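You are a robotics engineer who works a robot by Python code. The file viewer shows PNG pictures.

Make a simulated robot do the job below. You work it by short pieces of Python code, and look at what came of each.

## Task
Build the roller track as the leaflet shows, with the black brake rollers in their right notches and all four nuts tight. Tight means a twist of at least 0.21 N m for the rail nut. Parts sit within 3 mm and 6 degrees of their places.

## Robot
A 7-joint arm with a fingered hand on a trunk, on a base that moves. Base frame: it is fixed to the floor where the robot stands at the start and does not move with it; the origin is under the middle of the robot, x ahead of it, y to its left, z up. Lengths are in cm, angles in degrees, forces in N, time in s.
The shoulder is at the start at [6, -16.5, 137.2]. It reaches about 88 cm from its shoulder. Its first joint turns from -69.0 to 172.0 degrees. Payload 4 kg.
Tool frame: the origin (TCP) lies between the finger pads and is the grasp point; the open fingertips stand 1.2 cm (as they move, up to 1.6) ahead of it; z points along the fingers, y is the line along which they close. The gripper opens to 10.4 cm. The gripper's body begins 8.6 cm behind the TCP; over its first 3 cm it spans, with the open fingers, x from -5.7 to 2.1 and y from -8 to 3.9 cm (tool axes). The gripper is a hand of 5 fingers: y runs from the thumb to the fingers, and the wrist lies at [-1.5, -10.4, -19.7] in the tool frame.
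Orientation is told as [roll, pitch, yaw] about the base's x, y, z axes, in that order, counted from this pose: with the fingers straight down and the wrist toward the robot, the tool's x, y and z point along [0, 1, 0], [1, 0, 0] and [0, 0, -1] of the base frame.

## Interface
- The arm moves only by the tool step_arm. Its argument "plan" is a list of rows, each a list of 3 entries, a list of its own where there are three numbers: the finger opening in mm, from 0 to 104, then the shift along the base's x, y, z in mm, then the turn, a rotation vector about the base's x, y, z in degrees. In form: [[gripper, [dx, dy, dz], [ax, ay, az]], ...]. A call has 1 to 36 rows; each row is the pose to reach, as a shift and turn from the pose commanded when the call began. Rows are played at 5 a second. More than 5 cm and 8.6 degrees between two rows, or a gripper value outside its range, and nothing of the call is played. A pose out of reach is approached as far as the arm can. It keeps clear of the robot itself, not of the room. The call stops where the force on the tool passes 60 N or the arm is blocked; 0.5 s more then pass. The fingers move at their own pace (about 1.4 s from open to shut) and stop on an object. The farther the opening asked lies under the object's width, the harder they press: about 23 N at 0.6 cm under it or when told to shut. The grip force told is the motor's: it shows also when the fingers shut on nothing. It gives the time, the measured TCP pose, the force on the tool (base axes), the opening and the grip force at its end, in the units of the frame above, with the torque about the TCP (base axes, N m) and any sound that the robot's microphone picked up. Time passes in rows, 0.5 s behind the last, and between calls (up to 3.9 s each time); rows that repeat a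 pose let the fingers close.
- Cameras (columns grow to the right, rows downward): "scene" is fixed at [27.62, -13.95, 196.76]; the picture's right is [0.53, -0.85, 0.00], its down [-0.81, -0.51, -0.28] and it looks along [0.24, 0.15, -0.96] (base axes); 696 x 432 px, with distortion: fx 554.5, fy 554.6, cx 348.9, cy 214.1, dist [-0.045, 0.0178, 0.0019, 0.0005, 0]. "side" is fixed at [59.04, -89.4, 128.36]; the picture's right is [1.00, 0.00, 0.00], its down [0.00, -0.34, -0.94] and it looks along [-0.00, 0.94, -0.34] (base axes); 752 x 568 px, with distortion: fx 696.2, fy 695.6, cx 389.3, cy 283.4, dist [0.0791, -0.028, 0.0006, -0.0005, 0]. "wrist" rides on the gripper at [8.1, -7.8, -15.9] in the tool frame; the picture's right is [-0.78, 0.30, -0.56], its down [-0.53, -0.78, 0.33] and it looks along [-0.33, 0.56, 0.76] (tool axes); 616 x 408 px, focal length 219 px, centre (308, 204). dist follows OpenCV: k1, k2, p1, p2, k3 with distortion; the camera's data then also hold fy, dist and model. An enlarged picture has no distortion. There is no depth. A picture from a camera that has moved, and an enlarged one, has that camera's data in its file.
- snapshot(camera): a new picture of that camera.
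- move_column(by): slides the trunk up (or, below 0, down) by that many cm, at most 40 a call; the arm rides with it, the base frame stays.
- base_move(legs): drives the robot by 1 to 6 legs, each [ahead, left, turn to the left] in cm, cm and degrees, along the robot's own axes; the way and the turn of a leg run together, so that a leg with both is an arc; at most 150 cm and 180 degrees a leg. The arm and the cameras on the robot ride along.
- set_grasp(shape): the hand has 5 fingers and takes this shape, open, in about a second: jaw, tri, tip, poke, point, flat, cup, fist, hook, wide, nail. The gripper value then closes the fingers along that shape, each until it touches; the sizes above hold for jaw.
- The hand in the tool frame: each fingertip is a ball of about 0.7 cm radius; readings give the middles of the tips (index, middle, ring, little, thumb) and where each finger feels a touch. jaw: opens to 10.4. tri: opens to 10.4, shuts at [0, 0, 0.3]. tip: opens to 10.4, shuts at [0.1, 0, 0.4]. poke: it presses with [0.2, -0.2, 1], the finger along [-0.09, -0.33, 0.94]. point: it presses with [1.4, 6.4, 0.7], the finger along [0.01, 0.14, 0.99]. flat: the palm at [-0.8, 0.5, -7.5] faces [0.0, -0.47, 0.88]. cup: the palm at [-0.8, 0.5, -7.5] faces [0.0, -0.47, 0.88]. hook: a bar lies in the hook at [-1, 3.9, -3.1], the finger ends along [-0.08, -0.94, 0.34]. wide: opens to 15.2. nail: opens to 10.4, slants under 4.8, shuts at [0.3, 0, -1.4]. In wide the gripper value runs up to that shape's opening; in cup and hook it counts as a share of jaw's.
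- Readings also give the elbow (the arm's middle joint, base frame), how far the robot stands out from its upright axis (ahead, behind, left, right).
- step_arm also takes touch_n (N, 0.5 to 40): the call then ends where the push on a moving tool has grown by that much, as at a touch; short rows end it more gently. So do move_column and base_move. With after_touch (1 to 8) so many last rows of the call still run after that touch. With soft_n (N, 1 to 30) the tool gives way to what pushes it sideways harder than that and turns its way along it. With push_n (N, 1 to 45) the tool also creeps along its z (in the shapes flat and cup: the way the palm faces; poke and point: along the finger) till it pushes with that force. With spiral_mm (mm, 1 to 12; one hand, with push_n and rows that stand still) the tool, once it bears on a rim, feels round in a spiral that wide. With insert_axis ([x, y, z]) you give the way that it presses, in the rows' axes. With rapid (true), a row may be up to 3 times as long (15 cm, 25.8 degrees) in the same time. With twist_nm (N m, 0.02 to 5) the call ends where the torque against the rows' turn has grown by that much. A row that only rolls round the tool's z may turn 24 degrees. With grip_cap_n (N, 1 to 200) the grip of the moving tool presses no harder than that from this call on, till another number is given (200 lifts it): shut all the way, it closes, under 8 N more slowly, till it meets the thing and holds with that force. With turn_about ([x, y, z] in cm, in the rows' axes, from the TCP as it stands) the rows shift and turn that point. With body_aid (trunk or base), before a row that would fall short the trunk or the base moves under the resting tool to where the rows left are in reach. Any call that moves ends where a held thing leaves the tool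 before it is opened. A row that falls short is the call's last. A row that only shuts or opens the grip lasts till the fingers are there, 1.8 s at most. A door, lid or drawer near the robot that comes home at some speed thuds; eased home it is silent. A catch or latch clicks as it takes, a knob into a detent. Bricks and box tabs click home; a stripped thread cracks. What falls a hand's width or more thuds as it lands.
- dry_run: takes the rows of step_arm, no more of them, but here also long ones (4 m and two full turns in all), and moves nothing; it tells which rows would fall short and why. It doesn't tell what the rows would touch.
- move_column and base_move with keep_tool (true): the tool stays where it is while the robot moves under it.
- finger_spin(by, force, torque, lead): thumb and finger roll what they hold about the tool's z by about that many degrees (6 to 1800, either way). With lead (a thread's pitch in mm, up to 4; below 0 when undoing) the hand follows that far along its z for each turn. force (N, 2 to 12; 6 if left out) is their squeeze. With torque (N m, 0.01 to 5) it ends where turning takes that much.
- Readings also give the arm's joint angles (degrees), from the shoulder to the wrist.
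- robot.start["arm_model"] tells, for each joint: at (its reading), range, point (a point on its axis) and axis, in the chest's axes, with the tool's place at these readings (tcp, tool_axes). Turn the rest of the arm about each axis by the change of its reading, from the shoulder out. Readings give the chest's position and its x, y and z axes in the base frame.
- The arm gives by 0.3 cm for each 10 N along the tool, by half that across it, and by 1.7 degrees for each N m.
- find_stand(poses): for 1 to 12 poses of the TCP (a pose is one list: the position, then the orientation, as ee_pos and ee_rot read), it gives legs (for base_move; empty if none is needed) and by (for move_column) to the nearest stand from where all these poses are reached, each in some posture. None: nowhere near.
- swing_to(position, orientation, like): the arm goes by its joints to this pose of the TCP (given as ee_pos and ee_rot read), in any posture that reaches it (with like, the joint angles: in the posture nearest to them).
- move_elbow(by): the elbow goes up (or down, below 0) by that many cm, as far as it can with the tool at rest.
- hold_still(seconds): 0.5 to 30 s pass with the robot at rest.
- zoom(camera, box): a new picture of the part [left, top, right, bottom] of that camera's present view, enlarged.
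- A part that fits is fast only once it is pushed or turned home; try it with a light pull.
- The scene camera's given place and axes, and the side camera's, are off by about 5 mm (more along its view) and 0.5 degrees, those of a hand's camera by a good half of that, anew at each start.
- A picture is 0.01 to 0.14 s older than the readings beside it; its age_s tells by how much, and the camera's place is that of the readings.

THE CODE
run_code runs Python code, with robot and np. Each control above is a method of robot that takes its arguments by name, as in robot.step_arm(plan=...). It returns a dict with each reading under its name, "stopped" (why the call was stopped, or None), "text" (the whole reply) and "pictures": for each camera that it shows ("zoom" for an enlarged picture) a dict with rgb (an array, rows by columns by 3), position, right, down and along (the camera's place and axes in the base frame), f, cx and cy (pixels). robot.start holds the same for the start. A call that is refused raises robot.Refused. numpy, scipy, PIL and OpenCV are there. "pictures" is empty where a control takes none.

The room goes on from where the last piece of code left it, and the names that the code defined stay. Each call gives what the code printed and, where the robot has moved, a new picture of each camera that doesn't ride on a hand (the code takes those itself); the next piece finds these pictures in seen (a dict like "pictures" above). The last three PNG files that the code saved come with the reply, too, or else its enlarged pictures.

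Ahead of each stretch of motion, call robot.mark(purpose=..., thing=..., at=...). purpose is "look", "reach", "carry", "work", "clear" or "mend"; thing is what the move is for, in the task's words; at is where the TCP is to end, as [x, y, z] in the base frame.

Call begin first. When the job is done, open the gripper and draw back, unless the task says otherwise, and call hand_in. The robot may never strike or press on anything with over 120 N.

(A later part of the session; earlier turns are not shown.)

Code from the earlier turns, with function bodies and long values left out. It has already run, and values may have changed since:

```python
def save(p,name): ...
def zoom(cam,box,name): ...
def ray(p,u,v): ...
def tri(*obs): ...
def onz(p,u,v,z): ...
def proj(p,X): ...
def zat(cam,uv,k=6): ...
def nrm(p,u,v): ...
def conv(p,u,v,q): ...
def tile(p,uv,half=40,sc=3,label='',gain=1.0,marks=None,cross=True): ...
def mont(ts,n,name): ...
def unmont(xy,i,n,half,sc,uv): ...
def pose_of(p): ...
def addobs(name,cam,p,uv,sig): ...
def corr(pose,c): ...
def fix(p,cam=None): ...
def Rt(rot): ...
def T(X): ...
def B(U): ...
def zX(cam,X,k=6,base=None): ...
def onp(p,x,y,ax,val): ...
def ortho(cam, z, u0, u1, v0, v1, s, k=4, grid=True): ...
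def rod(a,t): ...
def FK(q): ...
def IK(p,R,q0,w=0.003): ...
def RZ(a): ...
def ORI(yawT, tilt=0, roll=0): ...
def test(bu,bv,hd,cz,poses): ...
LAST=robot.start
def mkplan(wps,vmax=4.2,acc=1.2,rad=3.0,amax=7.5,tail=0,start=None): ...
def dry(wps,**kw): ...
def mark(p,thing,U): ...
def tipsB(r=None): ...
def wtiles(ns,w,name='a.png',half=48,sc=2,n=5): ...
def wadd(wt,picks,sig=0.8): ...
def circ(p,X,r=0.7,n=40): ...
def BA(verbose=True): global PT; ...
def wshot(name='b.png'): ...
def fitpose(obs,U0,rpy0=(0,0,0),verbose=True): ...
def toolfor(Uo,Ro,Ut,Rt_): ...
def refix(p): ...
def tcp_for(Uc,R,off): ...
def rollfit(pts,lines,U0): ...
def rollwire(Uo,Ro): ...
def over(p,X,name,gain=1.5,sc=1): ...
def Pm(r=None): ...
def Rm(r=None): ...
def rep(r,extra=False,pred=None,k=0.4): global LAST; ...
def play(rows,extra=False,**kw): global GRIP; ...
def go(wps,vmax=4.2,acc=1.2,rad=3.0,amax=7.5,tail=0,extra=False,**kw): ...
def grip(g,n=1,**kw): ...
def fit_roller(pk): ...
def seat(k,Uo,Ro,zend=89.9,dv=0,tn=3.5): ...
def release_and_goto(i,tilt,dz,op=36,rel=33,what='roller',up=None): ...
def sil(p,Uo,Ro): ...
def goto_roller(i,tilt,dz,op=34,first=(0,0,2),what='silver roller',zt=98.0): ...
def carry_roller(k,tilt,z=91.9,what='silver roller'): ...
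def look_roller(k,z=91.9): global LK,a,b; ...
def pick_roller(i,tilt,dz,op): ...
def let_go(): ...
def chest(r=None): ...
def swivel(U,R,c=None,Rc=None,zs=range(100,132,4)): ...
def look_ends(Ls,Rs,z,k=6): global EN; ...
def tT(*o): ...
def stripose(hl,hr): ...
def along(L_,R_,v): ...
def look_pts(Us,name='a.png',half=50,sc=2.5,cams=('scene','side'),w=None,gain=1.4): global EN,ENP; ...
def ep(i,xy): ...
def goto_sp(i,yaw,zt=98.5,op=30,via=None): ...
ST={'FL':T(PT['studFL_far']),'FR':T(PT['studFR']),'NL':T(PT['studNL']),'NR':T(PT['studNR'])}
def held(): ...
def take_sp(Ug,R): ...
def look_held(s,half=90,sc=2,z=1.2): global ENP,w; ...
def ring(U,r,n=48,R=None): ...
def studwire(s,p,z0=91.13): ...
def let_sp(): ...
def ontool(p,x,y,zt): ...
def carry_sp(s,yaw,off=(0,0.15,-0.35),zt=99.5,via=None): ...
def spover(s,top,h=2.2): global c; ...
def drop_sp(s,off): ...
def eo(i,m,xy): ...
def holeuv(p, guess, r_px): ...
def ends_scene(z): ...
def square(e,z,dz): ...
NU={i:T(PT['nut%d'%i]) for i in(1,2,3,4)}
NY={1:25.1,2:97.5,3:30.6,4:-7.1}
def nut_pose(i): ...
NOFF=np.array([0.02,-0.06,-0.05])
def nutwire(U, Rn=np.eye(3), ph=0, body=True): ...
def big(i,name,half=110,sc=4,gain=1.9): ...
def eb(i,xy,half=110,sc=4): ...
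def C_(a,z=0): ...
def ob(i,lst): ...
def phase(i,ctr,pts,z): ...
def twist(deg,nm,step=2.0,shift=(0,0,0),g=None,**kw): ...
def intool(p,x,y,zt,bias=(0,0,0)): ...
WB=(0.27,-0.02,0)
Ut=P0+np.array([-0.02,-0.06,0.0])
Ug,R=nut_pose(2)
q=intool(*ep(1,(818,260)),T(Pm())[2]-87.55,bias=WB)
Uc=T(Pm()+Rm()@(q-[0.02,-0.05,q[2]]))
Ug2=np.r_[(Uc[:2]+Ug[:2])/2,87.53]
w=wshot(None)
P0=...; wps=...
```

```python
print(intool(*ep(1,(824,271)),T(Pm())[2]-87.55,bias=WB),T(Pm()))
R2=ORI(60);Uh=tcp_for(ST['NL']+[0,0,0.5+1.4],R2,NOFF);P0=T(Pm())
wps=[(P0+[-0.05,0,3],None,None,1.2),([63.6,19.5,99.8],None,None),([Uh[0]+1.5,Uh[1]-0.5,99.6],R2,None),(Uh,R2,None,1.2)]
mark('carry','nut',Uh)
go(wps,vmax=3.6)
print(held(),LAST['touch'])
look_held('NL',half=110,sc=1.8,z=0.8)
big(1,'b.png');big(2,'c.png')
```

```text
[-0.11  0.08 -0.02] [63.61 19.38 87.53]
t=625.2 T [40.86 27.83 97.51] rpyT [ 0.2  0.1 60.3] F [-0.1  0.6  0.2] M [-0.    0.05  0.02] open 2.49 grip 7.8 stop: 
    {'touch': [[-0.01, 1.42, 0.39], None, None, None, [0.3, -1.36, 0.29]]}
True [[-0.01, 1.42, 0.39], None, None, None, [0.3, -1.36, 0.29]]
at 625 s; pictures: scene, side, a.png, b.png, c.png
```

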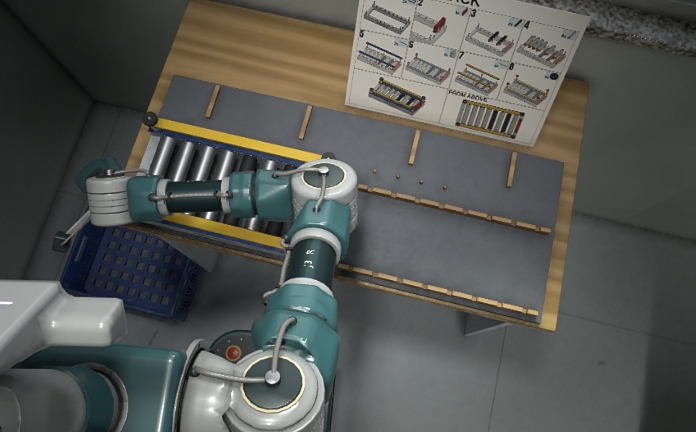

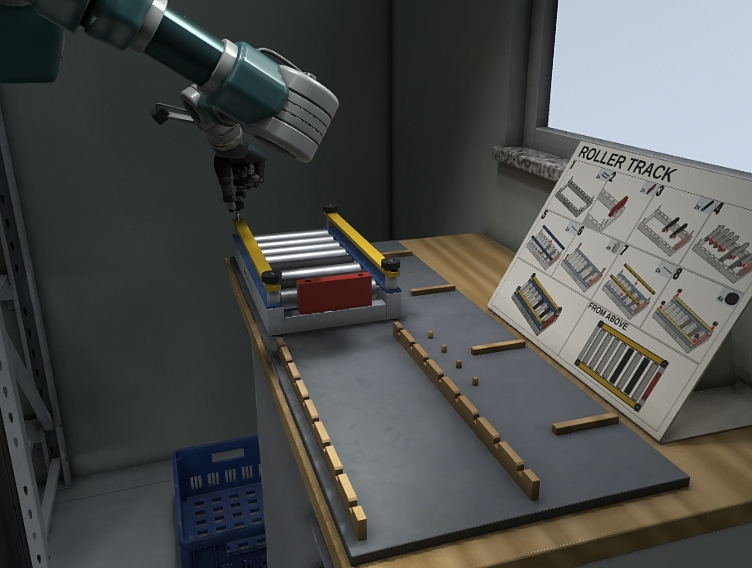

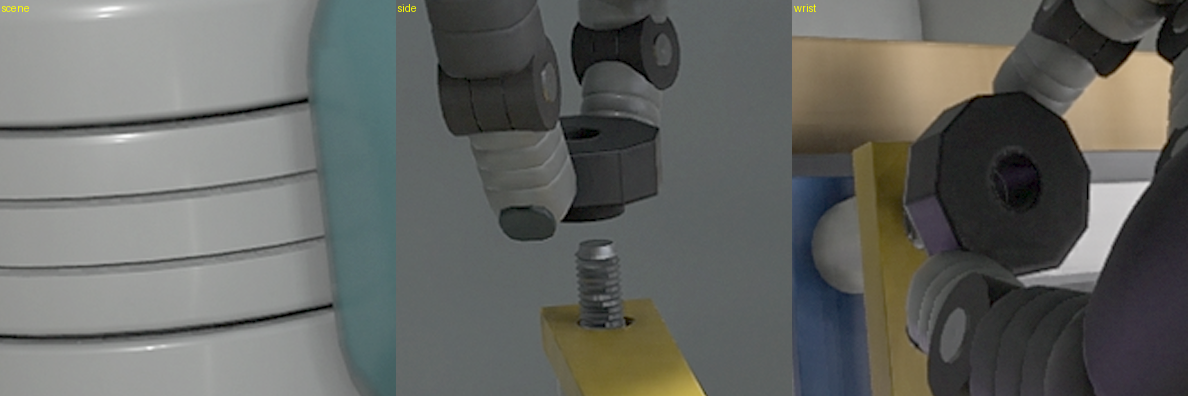

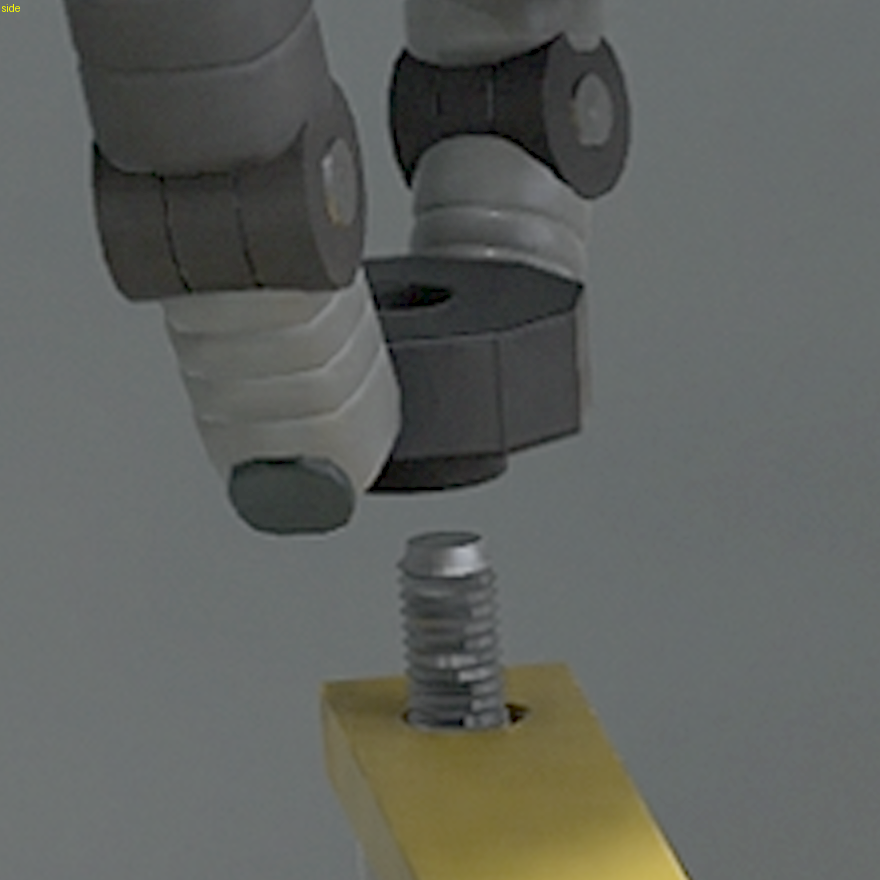

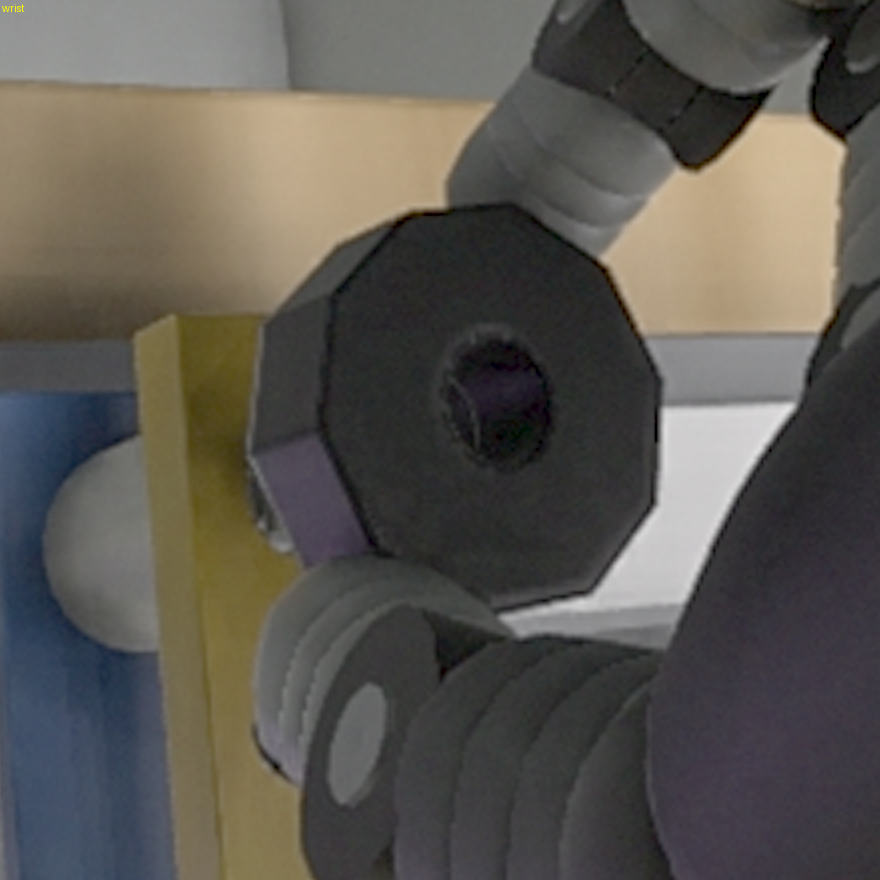

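```python
print('stud top from side',onp(*eb(1,(444,540)),1,ST['NL'][1]))
print('nut hole from side',onp(*eb(1,(399,296)),1,ST['NL'][1]),'boss',onp(*eb(1,(409,470)),1,ST['NL'][1]))
print('nut hole from wrist at z',[onp(*eb(2,(496,400)),2,z) for z in (97.4,97.5,97.6)])
tT(eb(1,(399,296)),eb(2,(496,400)))
p,uv=EN[2]
S=ST['NL'][:2]
tile(p,uv,110,4,'w',2.3,marks=proj(p,np.vstack([ring([*S,94.14],.5),ring([*S,94.14],.39),ring([*S,91.4],.92,80)])),cross=False).save('a.png')
```

```text
stud top from side [40.94 27.72 95.57]
nut hole from side [40.74 27.72 97.58] boss [40.71 27.72 96.16]
nut hole from wrist at z [array([40.83, 27.82, 97.4 ]), array([40.76, 27.8 , 97.5 ]), array([40.7 , 27.78, 97.6 ])]
[40.74 27.79 97.55] [0.01, 0.01]
at 625 s; pictures: a.png
```

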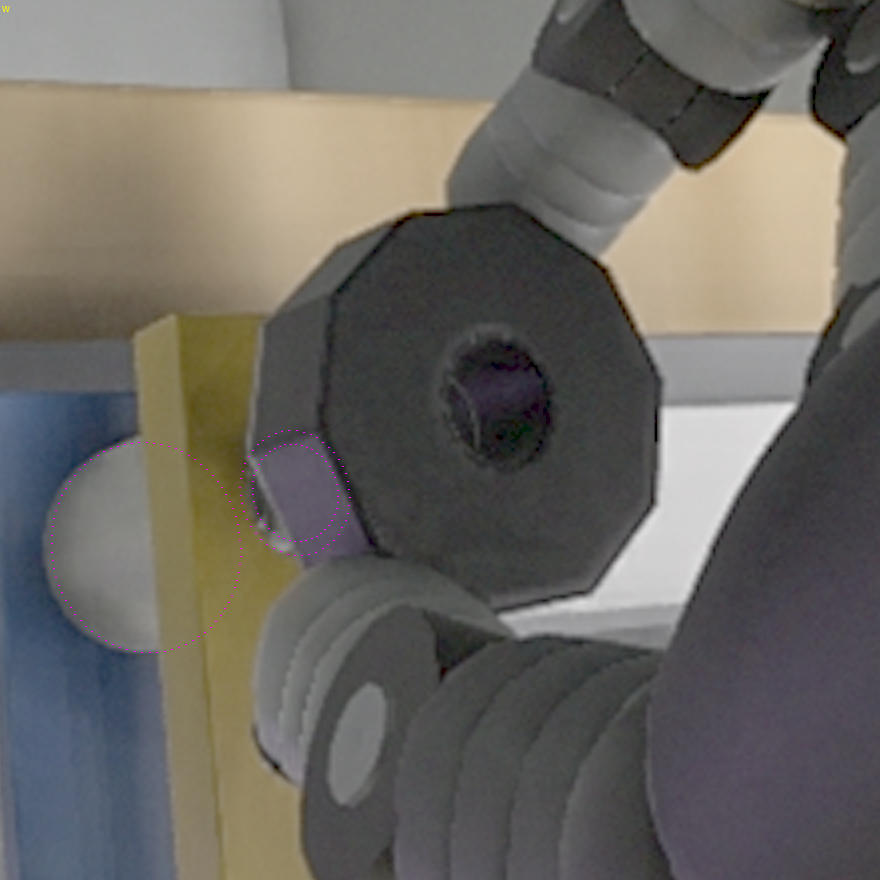

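```python
P0=T(Pm());d=np.array([0.21,-0.07,0])
mark('carry','nut',P0+d-[0,0,1.5])
go([(P0+d-[0,0,0.2],None,None),(P0+d-[0,0,1.8],None,None)],vmax=0.15,acc=0.3,rad=0.1,touch_n=2.5)
look_held('NL',half=110,sc=1.8,z=0.3)
big(1,'b.png');big(2,'c.png')
```

```text
t=628.3 T [41.24 27.7  95.96] rpyT [ 0.2  0.1 60.3] F [-1.2 -0.5  0.1] M [ 0.02 -0.03  0.  ] open 2.65 grip 8.1 stop: stopped in row 13: the force on the tool changed by as much as was asked; the commanded po
    {'touch': [[-0.13, 1.4, 0.4], None, None, None, [0.22, -1.51, 0.2]]}
at 628 s; pictures: scene, side, a.png, b.png, c.png
```

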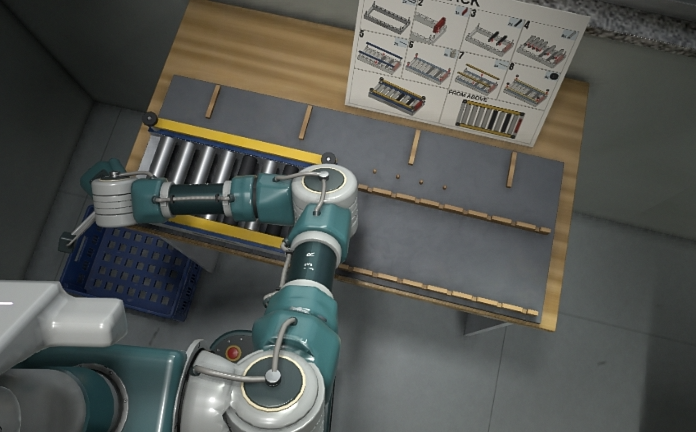

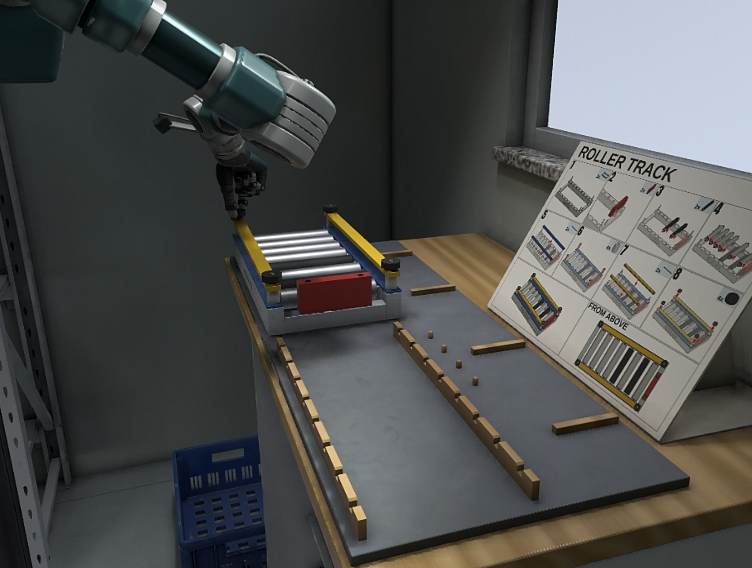

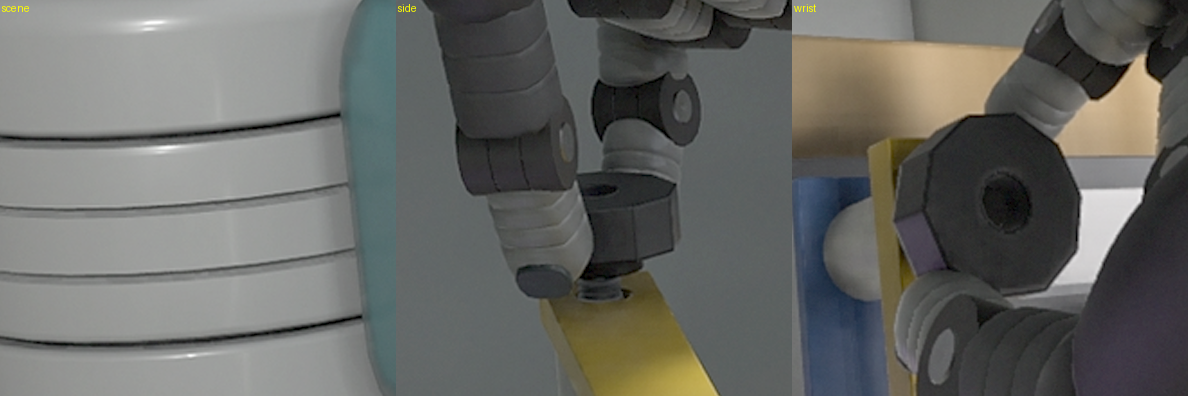

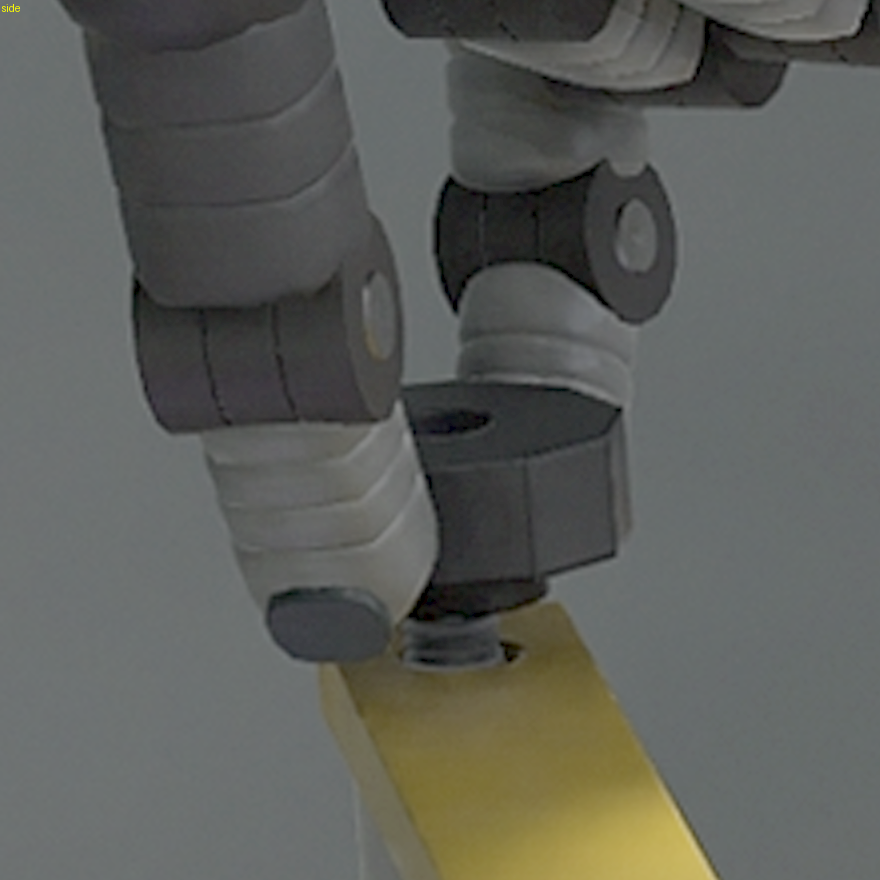

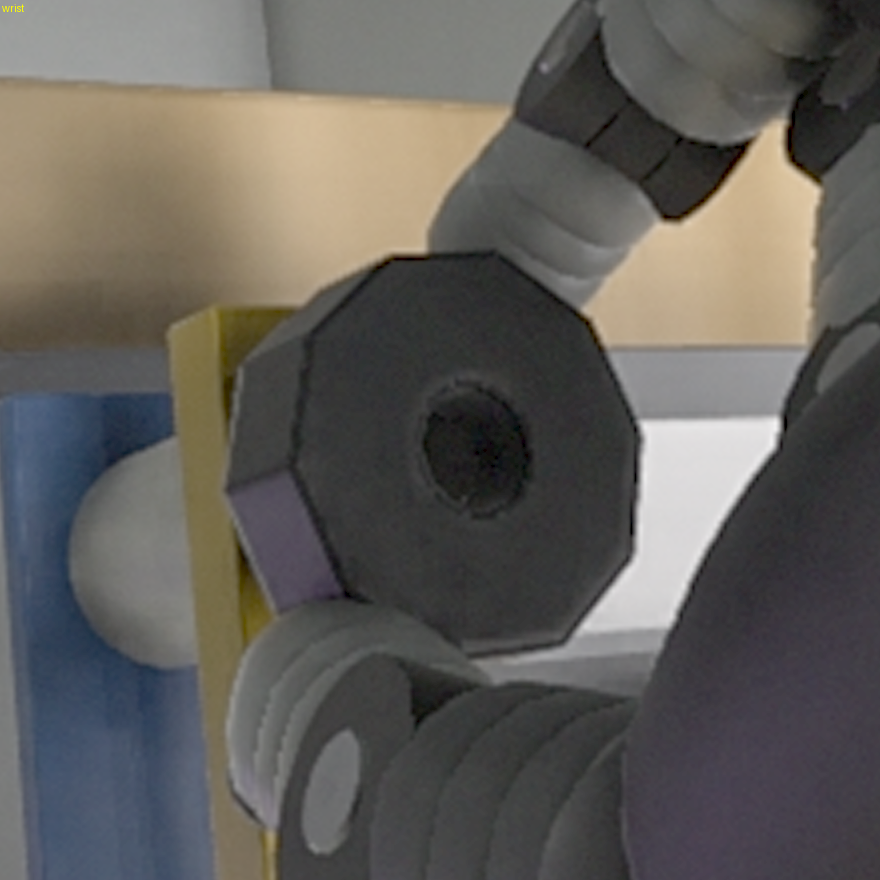

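```python
print(onp(*eb(1,(437,422)),1,27.72))
mark('work','nut',T(Pm())-[0,0,0.5])
r=robot.finger_spin(by=1500,force=7,torque=0.08,lead=1.5)
rep(r,True)
look_held('NL',half=110,sc=1.8,z=0.3)
big(1,'b.png');big(2,'c.png')
```

```text
[40.96 27.72 96.04]
t=683.7 T [41.18 27.63 95.42] rpyT [ 0.2  0.1 60.3] F [0.6 0.1 2. ] M [ 0.01  0.02 -0.04] open 3.53 grip 0.1 stop: the twist at the wrist rose to the torque asked for
    {'fingers rolled': 1111.0, 'strokes': 28}
clock: 683.7
ee_pos: [29.96, 39.52, 95.42]
ee_rot: [0.2, 0.1, 79.3]
wrist_force: [0.5, 0.3, 2.0]
moment: [0.0, 0.02, -0.04]
opening: 3.53
finger_force: 0.1
shape: tip
fingertips: [[-0.01, 2.28, 0.39], [-0.8, -0.29, -5.14], [-2.53, -0.69, -5.85], [-3.61, -0.76, -6.51], [0.01, -2.35, 0.18]]
joint angles: [55.4, 6.2, -94.5, 100.1, 26.6, -63.1, 51.4]
elbow: [45.56, 1.45, 117.08]
trunk travel left (down, up): [-86.1, 4.9]
robot x, y, heading: [6.8, 1.95, 27.6]
stands out: [44.2, 24.0, 27.3, 24.0]
chest position: [7.41, 1.86, 136.69]
chest axes: [[0.8862, 0.4632, -0.0024], [-0.4632, 0.8862, 0.0006], [0.0024, 0.0005, 1.0]]
fingers rolled: 1111.0
strokes: 28
stopped: the twist at the wrist rose to the torque asked for
at 684 s; pictures: scene, side, a.png, b.png, c.png
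```

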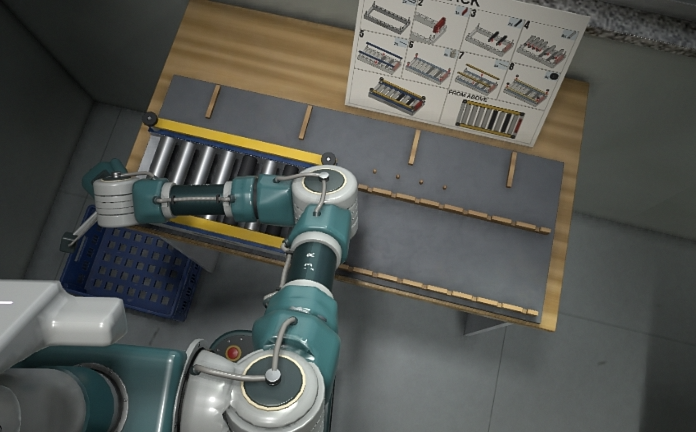

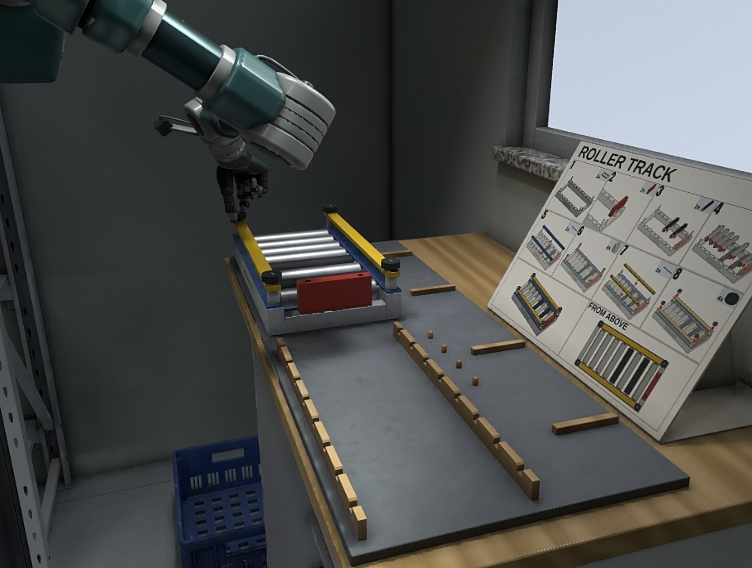

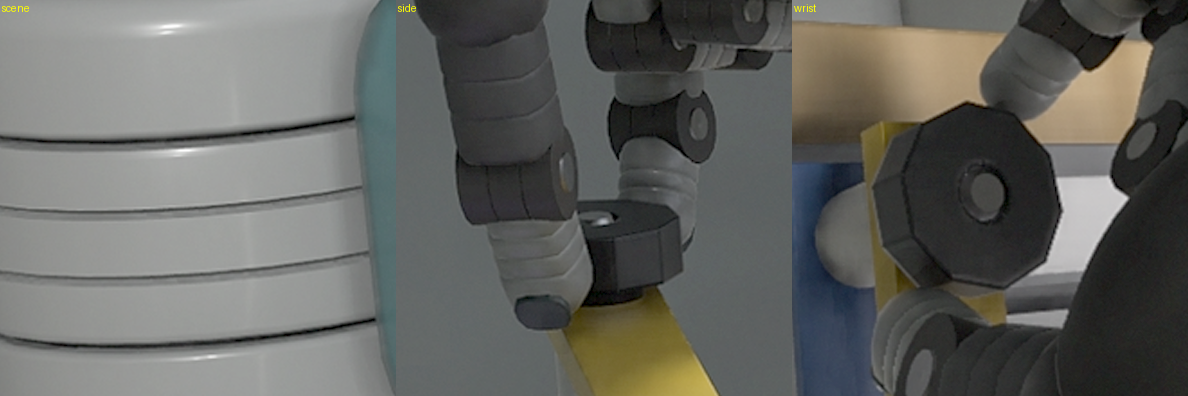

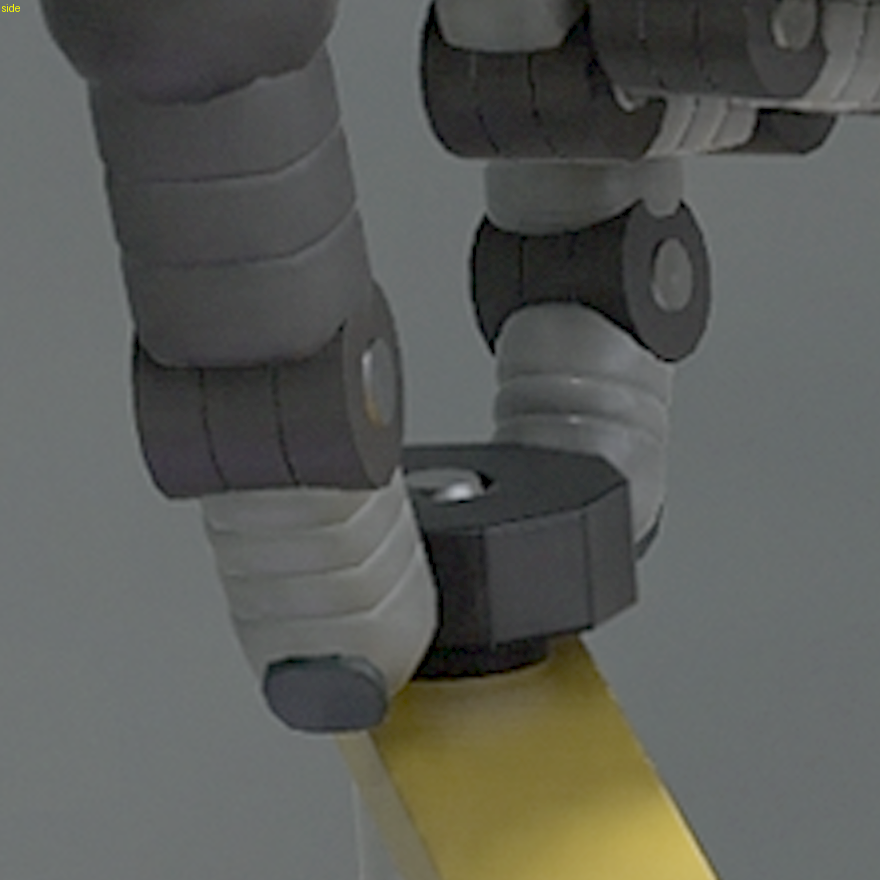

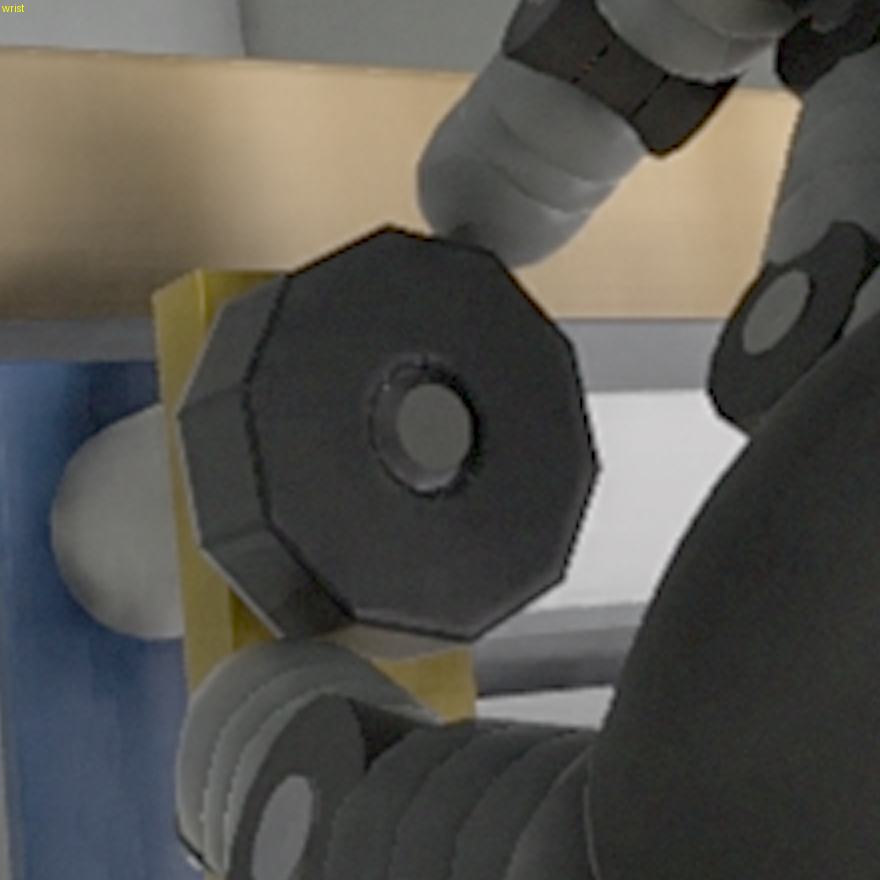

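```python
print(onp(*eb(1,(440,485)),1,27.72))
ph=phase(2,(426,426),[(490,252),(387,227),(288,274),(246,388),(270,522),(358,619),(473,640),(563,580),(598,466),(571,340)],95.53)
print('in tool',intool(*eb(2,(426,426)),T(Pm())[2]-95.53,bias=WB), T(Pm()))
print(Rm().T@(B([40.95,27.72,95.53])-Pm()))
print(robot.dry_run(plan=[[15,[0,0,0],[0,0,-a]] for a in range(10,81,10)])['text'])
```

```text
[40.94 27.72 95.52]
centre [41.11 27.89 95.53] angles [  59.4   94.8  132.2  168.2 -155.4 -119.8  -83.6  -48.5  -12.9   23.8] corner phase 23.82728310929658 flat phase 5.827283109296582
in tool [ 0.15 -0.09 -0.11] [41.18 27.63 95.42]
[ 0.25 -0.04 -0.11]
every row is in reach
fingertips at the last pose, as now bent (base frame): [[32.2, 39.6, 95.0], [29.6, 38.8, 100.6], [29.3, 37.1, 101.3], [29.2, 36.0, 101.9], [27.5, 39.6, 95.2]]
at 684 s; pictures: scene, side
```

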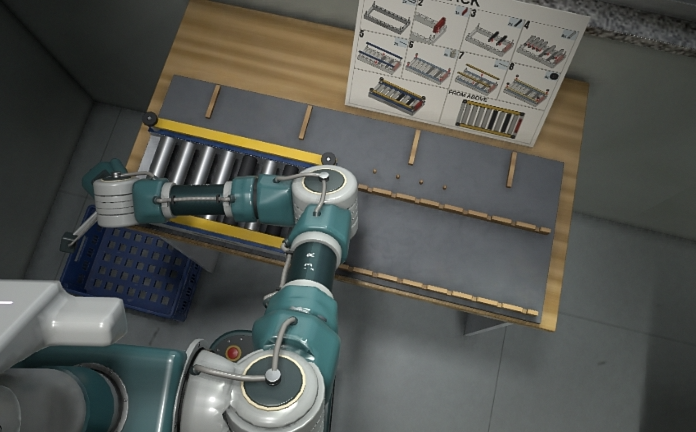

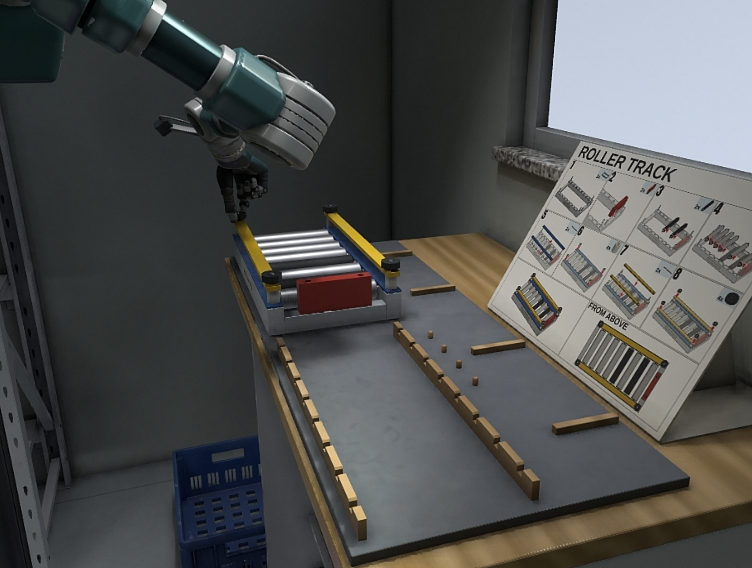

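```python
GRIP=34.
P0=T(Pm());Ut=P0+np.array([-0.15,0.06,0.04])
mark('work','nut',Ut)
go([(Ut,ORI(43),34)],vmax=2,acc=1.5)
grip(15,1,grip_cap_n=24)
print(LAST['fingertips'])
twist(60,0.3,step=3)
print(LAST['text'])
look_held('NL',half=110,sc=1.8,z=0.3)
big(1,'b.png');big(2,'c.png')
```

```text
t=685.7 T [41.15 27.81 95.4 ] rpyT [ 0.3 -0.1 42.7] F [ 0.4 -0.7  0.1] M [-0.01  0.   -0.01] open 3.64 grip 0.1 stop: 
t=686.8 T [40.93 27.8  95.42] rpyT [ 0.4 -0.1 42.7] F [-1.2  0.1  0. ] M [-0.04 -0.01 -0.12] open 2.5 grip 23.2 stop: 
    {'touch': [[0.29, 1.34, 0.29], None, None, None, [-0.11, -1.5, 0.2]]}
[[0.4, 1.57, 0.27], [-0.87, -0.32, -5.35], [-2.52, -0.7, -6.11], [-3.62, -0.8, -6.64], [0.04, -1.88, 0.21]]
t=693.7 T [41.62 28.07 95.67] rpyT [  0.2  -0.5 -17.6] F [12.8 10.   2.5] M [ 0.04 -0.04 -0.08] open 1.12 grip 1.0 stop: 
    {'touch': [[-0.09, 0.68, 0.47], None, None, None, [0.71, -0.31, 0.24]]}
clock: 693.7
ee_pos: [30.23, 40.08, 95.67]
ee_rot: [0.2, -0.5, 1.4]
wrist_force: [8.9, 13.6, 2.5]
moment: [0.05, -0.03, -0.08]
opening: 1.12
finger_force: 1.0
shape: tip
fingertips: [[0.04, 1.23, 0.44], [-0.79, -0.35, -5.4], [-2.43, -0.64, -6.09], [-3.51, -0.73, -6.69], [1.2, 0.32, -0.28]]
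touch: [[-0.09, 0.68, 0.47], -, -, -, [0.71, -0.31, 0.24]]
joint angles: [41.1, -15.3, -86.1, 82.1, 4.3, -113.1, 108.2]
elbow: [33.77, 9.23, 112.46]
joints allow a turn about the tool's z of: [20.0, -210.0]
trunk travel left (down, up): [-86.1, 4.9]
robot x, y, heading: [6.81, 1.95, 27.6]
stands out: [42.5, 24.0, 31.3, 24.0]
chest position: [7.45, 2.29, 136.59]
chest axes: [[0.8864, 0.4628, -0.0047], [-0.4629, 0.8864, -0.0018], [0.0033, 0.0038, 1.0]]
at 694 s; pictures: scene, side, a.png, b.png, c.png
```

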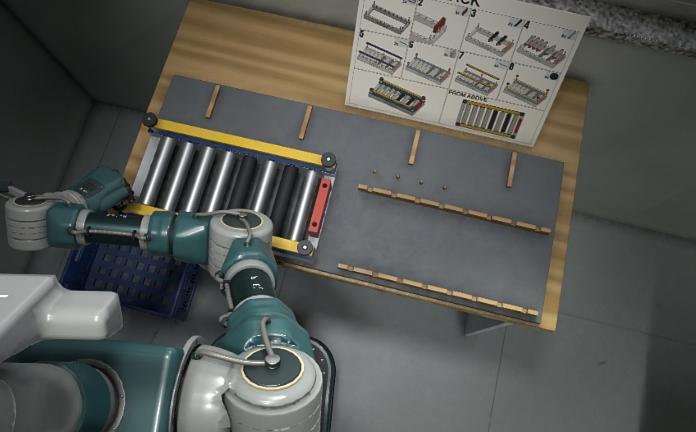

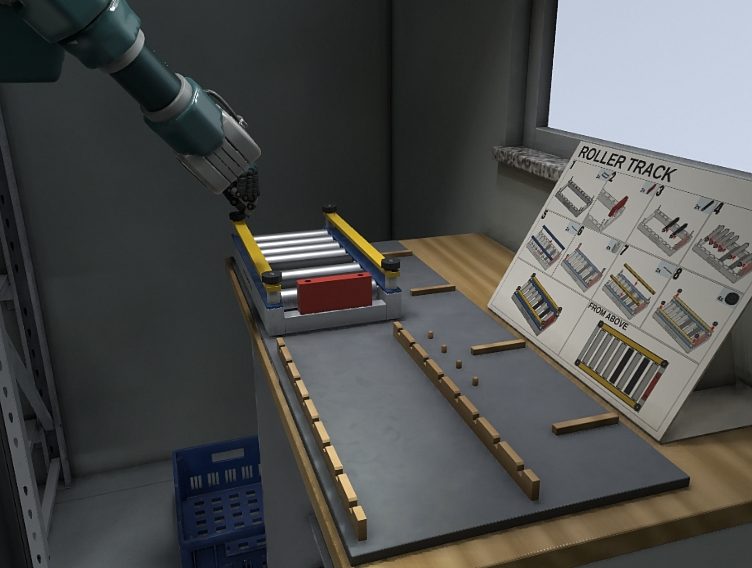

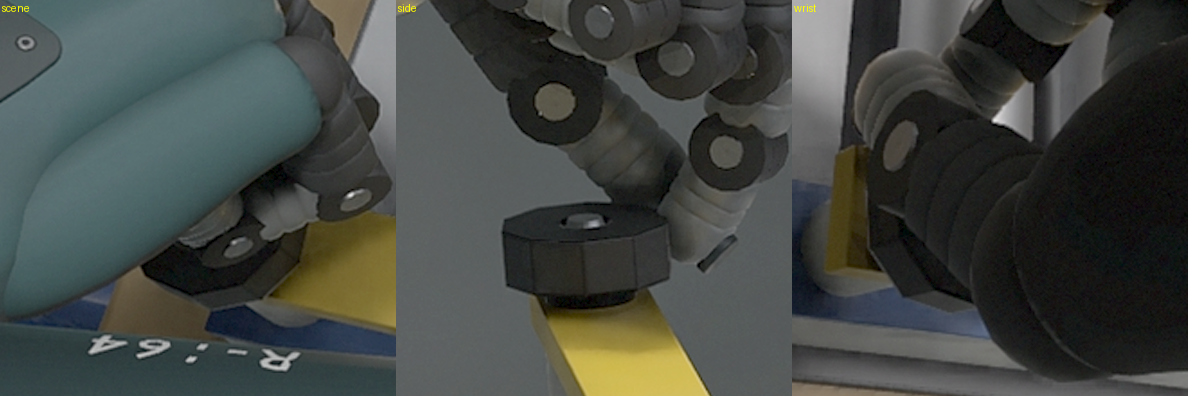

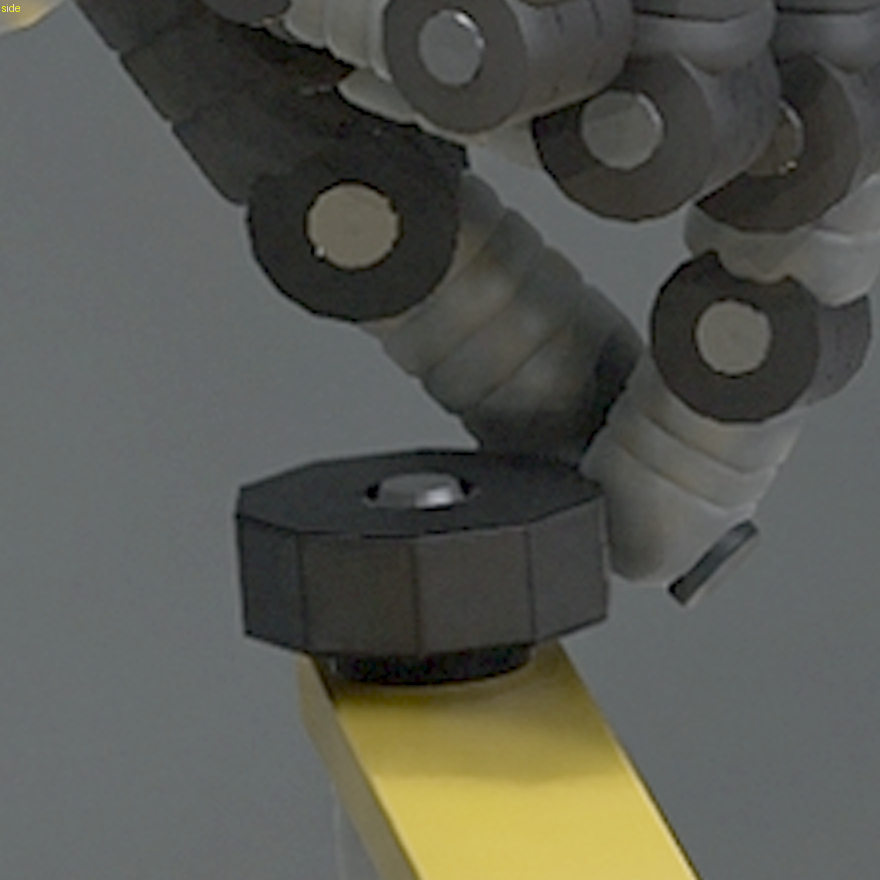

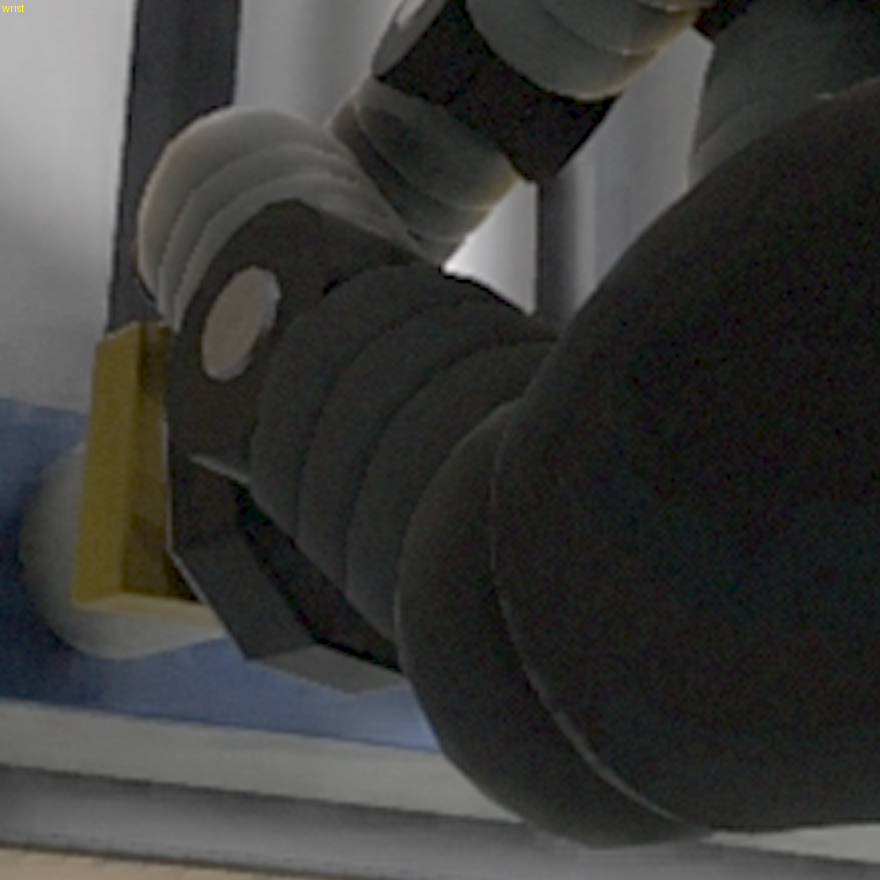

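```python
P0=T(Pm());R3=ORI(62.5)
Ut=np.array([40.9,27.7,97.2])
wps=[(P0+[0.35,0.3,0.7],None,15,0.5),(P0+[0.1,0.1,2.3],ORI(-10),24,1.0),(Ut+[0,0,0.8],ORI(50),40),(Ut,R3,40,1.0)]
dry(wps,vmax=2.0,acc=0.8,rad=0.8)
mark('mend','nut',Ut)
go(wps,vmax=2.0,acc=0.8,rad=0.8)
print(LAST['fingertips'])
look_held('NL',half=110,sc=1.8,z=0.3)
big(1,'b.png');big(2,'c.png')
```

```text
17 every row is in reach
fingertips at the last pose, as now bent (base frame): [[29.3, 40.2, 96.6], [30.0, 38.6, 102.4], [31.6, 38.1, 103.1], [32.7, 37.9, 103.7], [28.1, 39.5, 97.3]]
t=697.6 T [40.35 27.39 96.97] rpyT [-0.3  0.3 63. ] F [-0.2  0.3  0.3] M [-0.    0.02  0.  ] open 4.03 grip 0.2 stop: 
[[0.04, 2.71, 0.4], [-0.93, -0.4, -4.63], [-2.47, -0.78, -5.67], [-3.69, -0.95, -6.19], [0.02, -2.66, 0.32]]
at 698 s; pictures: scene, side, a.png, b.png, c.png
```

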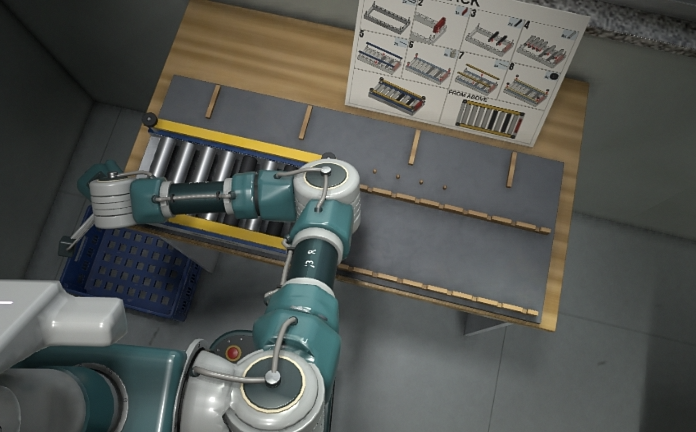

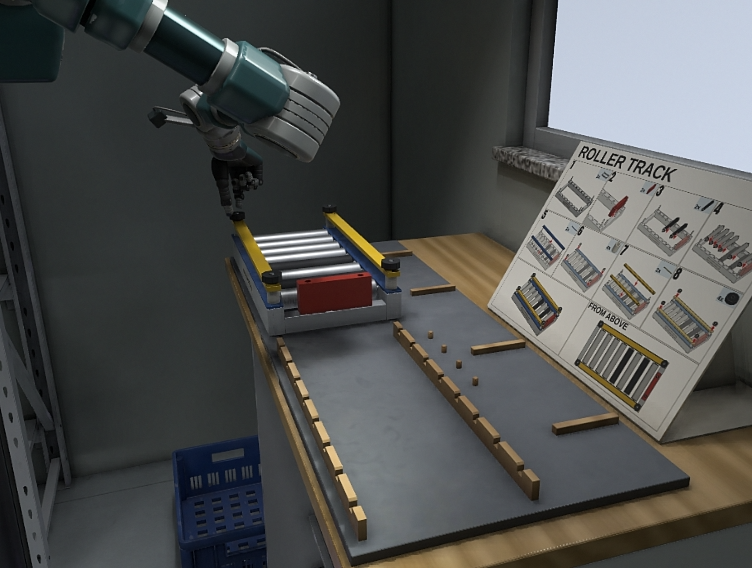

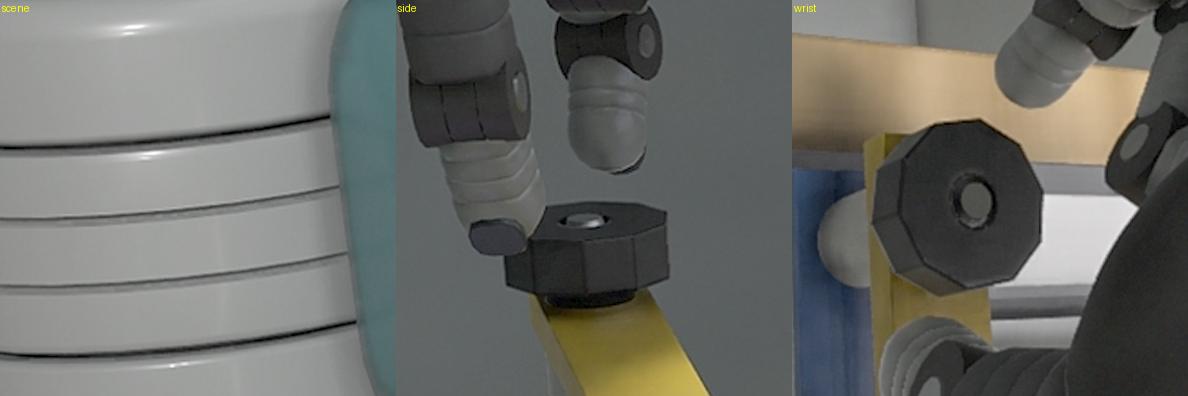

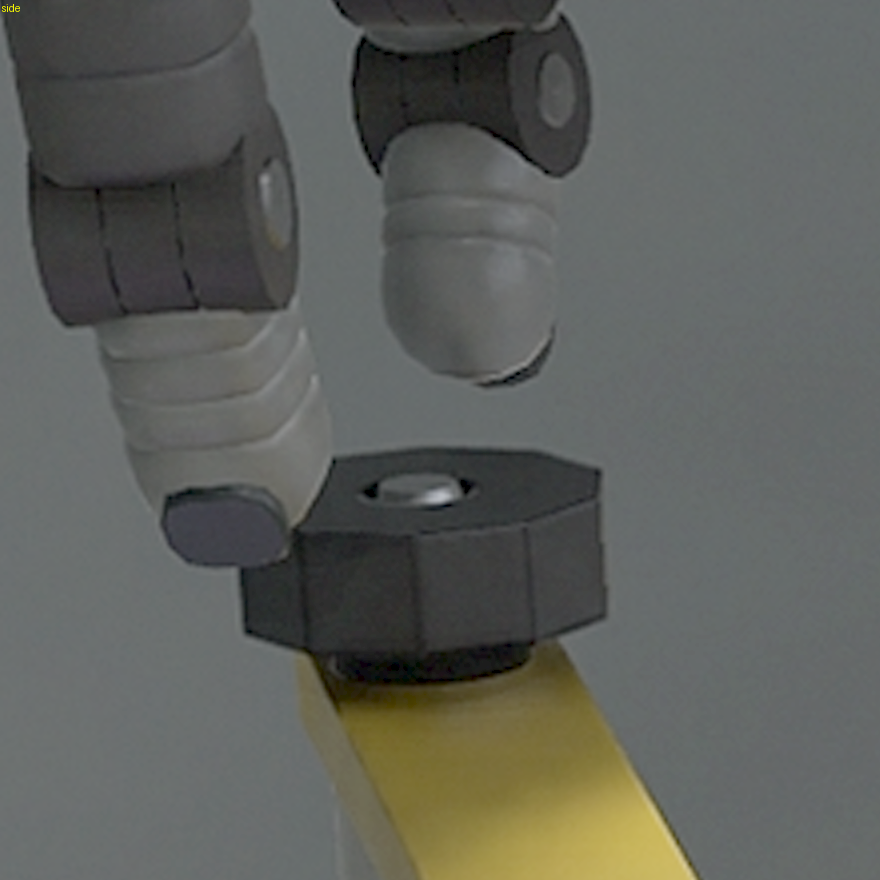

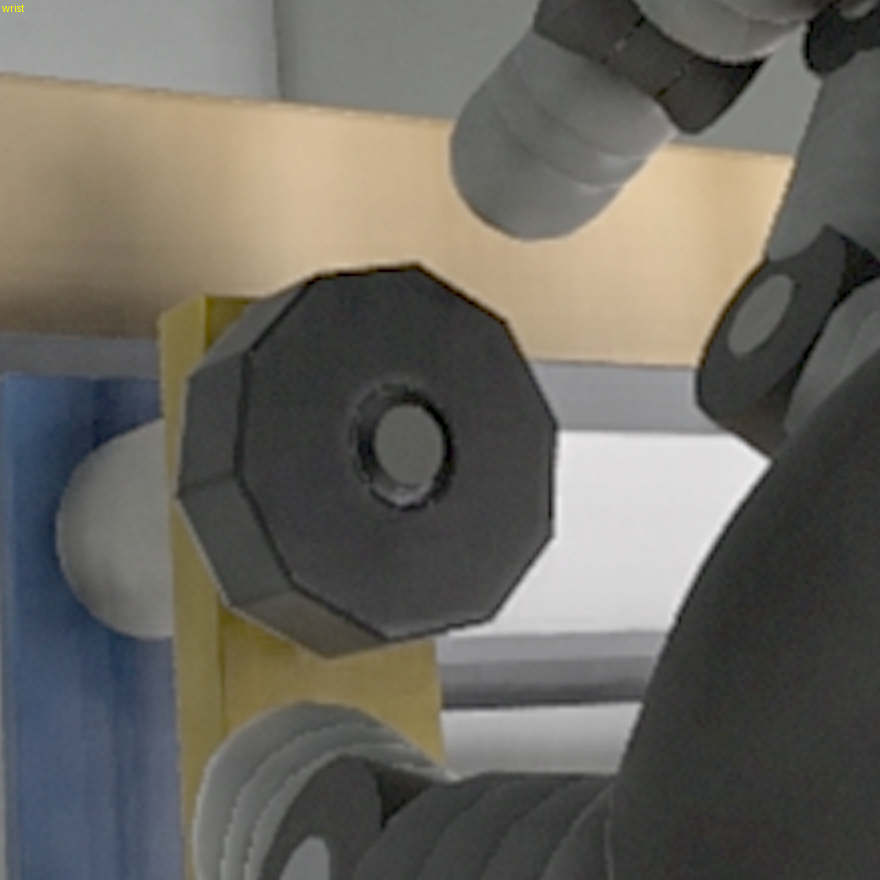

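```python
print(onp(*eb(1,(420,491)),1,27.7),onp(*eb(1,(420,491)),2,95.52))
ph=phase(2,(403,447),[(416,265),(307,282),(244,355),(237,473),(292,584),(392,638),(494,618),(552,535),(557,426),(505,322)],95.52)
for dz in (-0.1,0,0.1):
    q=intool(*eb(2,(403,447)),T(Pm())[2]-95.52+dz,bias=WB);d=T(Rm()@q);print('in tool',q,'table',d,'along side-right',d[:2]@[np.cos(np.radians(-6.2)),np.sin(np.radians(-6.2))])
print(T(Pm()))
# fingertip centres seen in side and wrist
a=tT(eb(1,(470,292)),eb(2,(535,160)))
print('index by reading',T(Pm()+Rm()@np.array(LAST['fingertips'][0])),'thumb',T(Pm()+Rm()@np.array(LAST['fingertips'][4])))
for k in (0,4):
    X=Pm()+Rm()@np.array(LAST['fingertips'][k]);print((proj(EN[1][0],X)-EN[1][1]+110)*4,(proj(EN[2][0],X)-EN[2][1]+110)*4)
tT(eb(1,(420,491)),eb(2,(403,447)))
```

```text
[40.78 27.7  95.49] [40.77 27.59 95.52]
centre [40.87 27.74 95.52] angles [  80.1  121.1  153.7 -171.4 -135.7  -99.   -61.5  -26.8    7.6   44.1] corner phase 9.1878864958859 flat phase 27.1878864958859
in tool [-0.26  0.4   1.35] table [ 0.41  0.23 -1.35] along side-right 0.386933485048626
in tool [-0.31  0.45  1.45] table [ 0.48  0.25 -1.45] along side-right 0.4478959222795272
in tool [-0.35  0.49  1.55] table [ 0.54  0.27 -1.55] along side-right 0.5088583595104297
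[40.35 27.39 96.97]
[41.55 29.78 96.6 ] [0.03, 0.03]
index by reading [41.55 29.82 96.56] thumb [39.13 25.02 96.66]
[471.87 293.42] [525.97 157.98]
[237.11 442.34] [303.39 816.3 ]
[40.82 27.73 95.51] [0.04, 0.04]
at 698 s; pictures: none, as the robot has not moved
```

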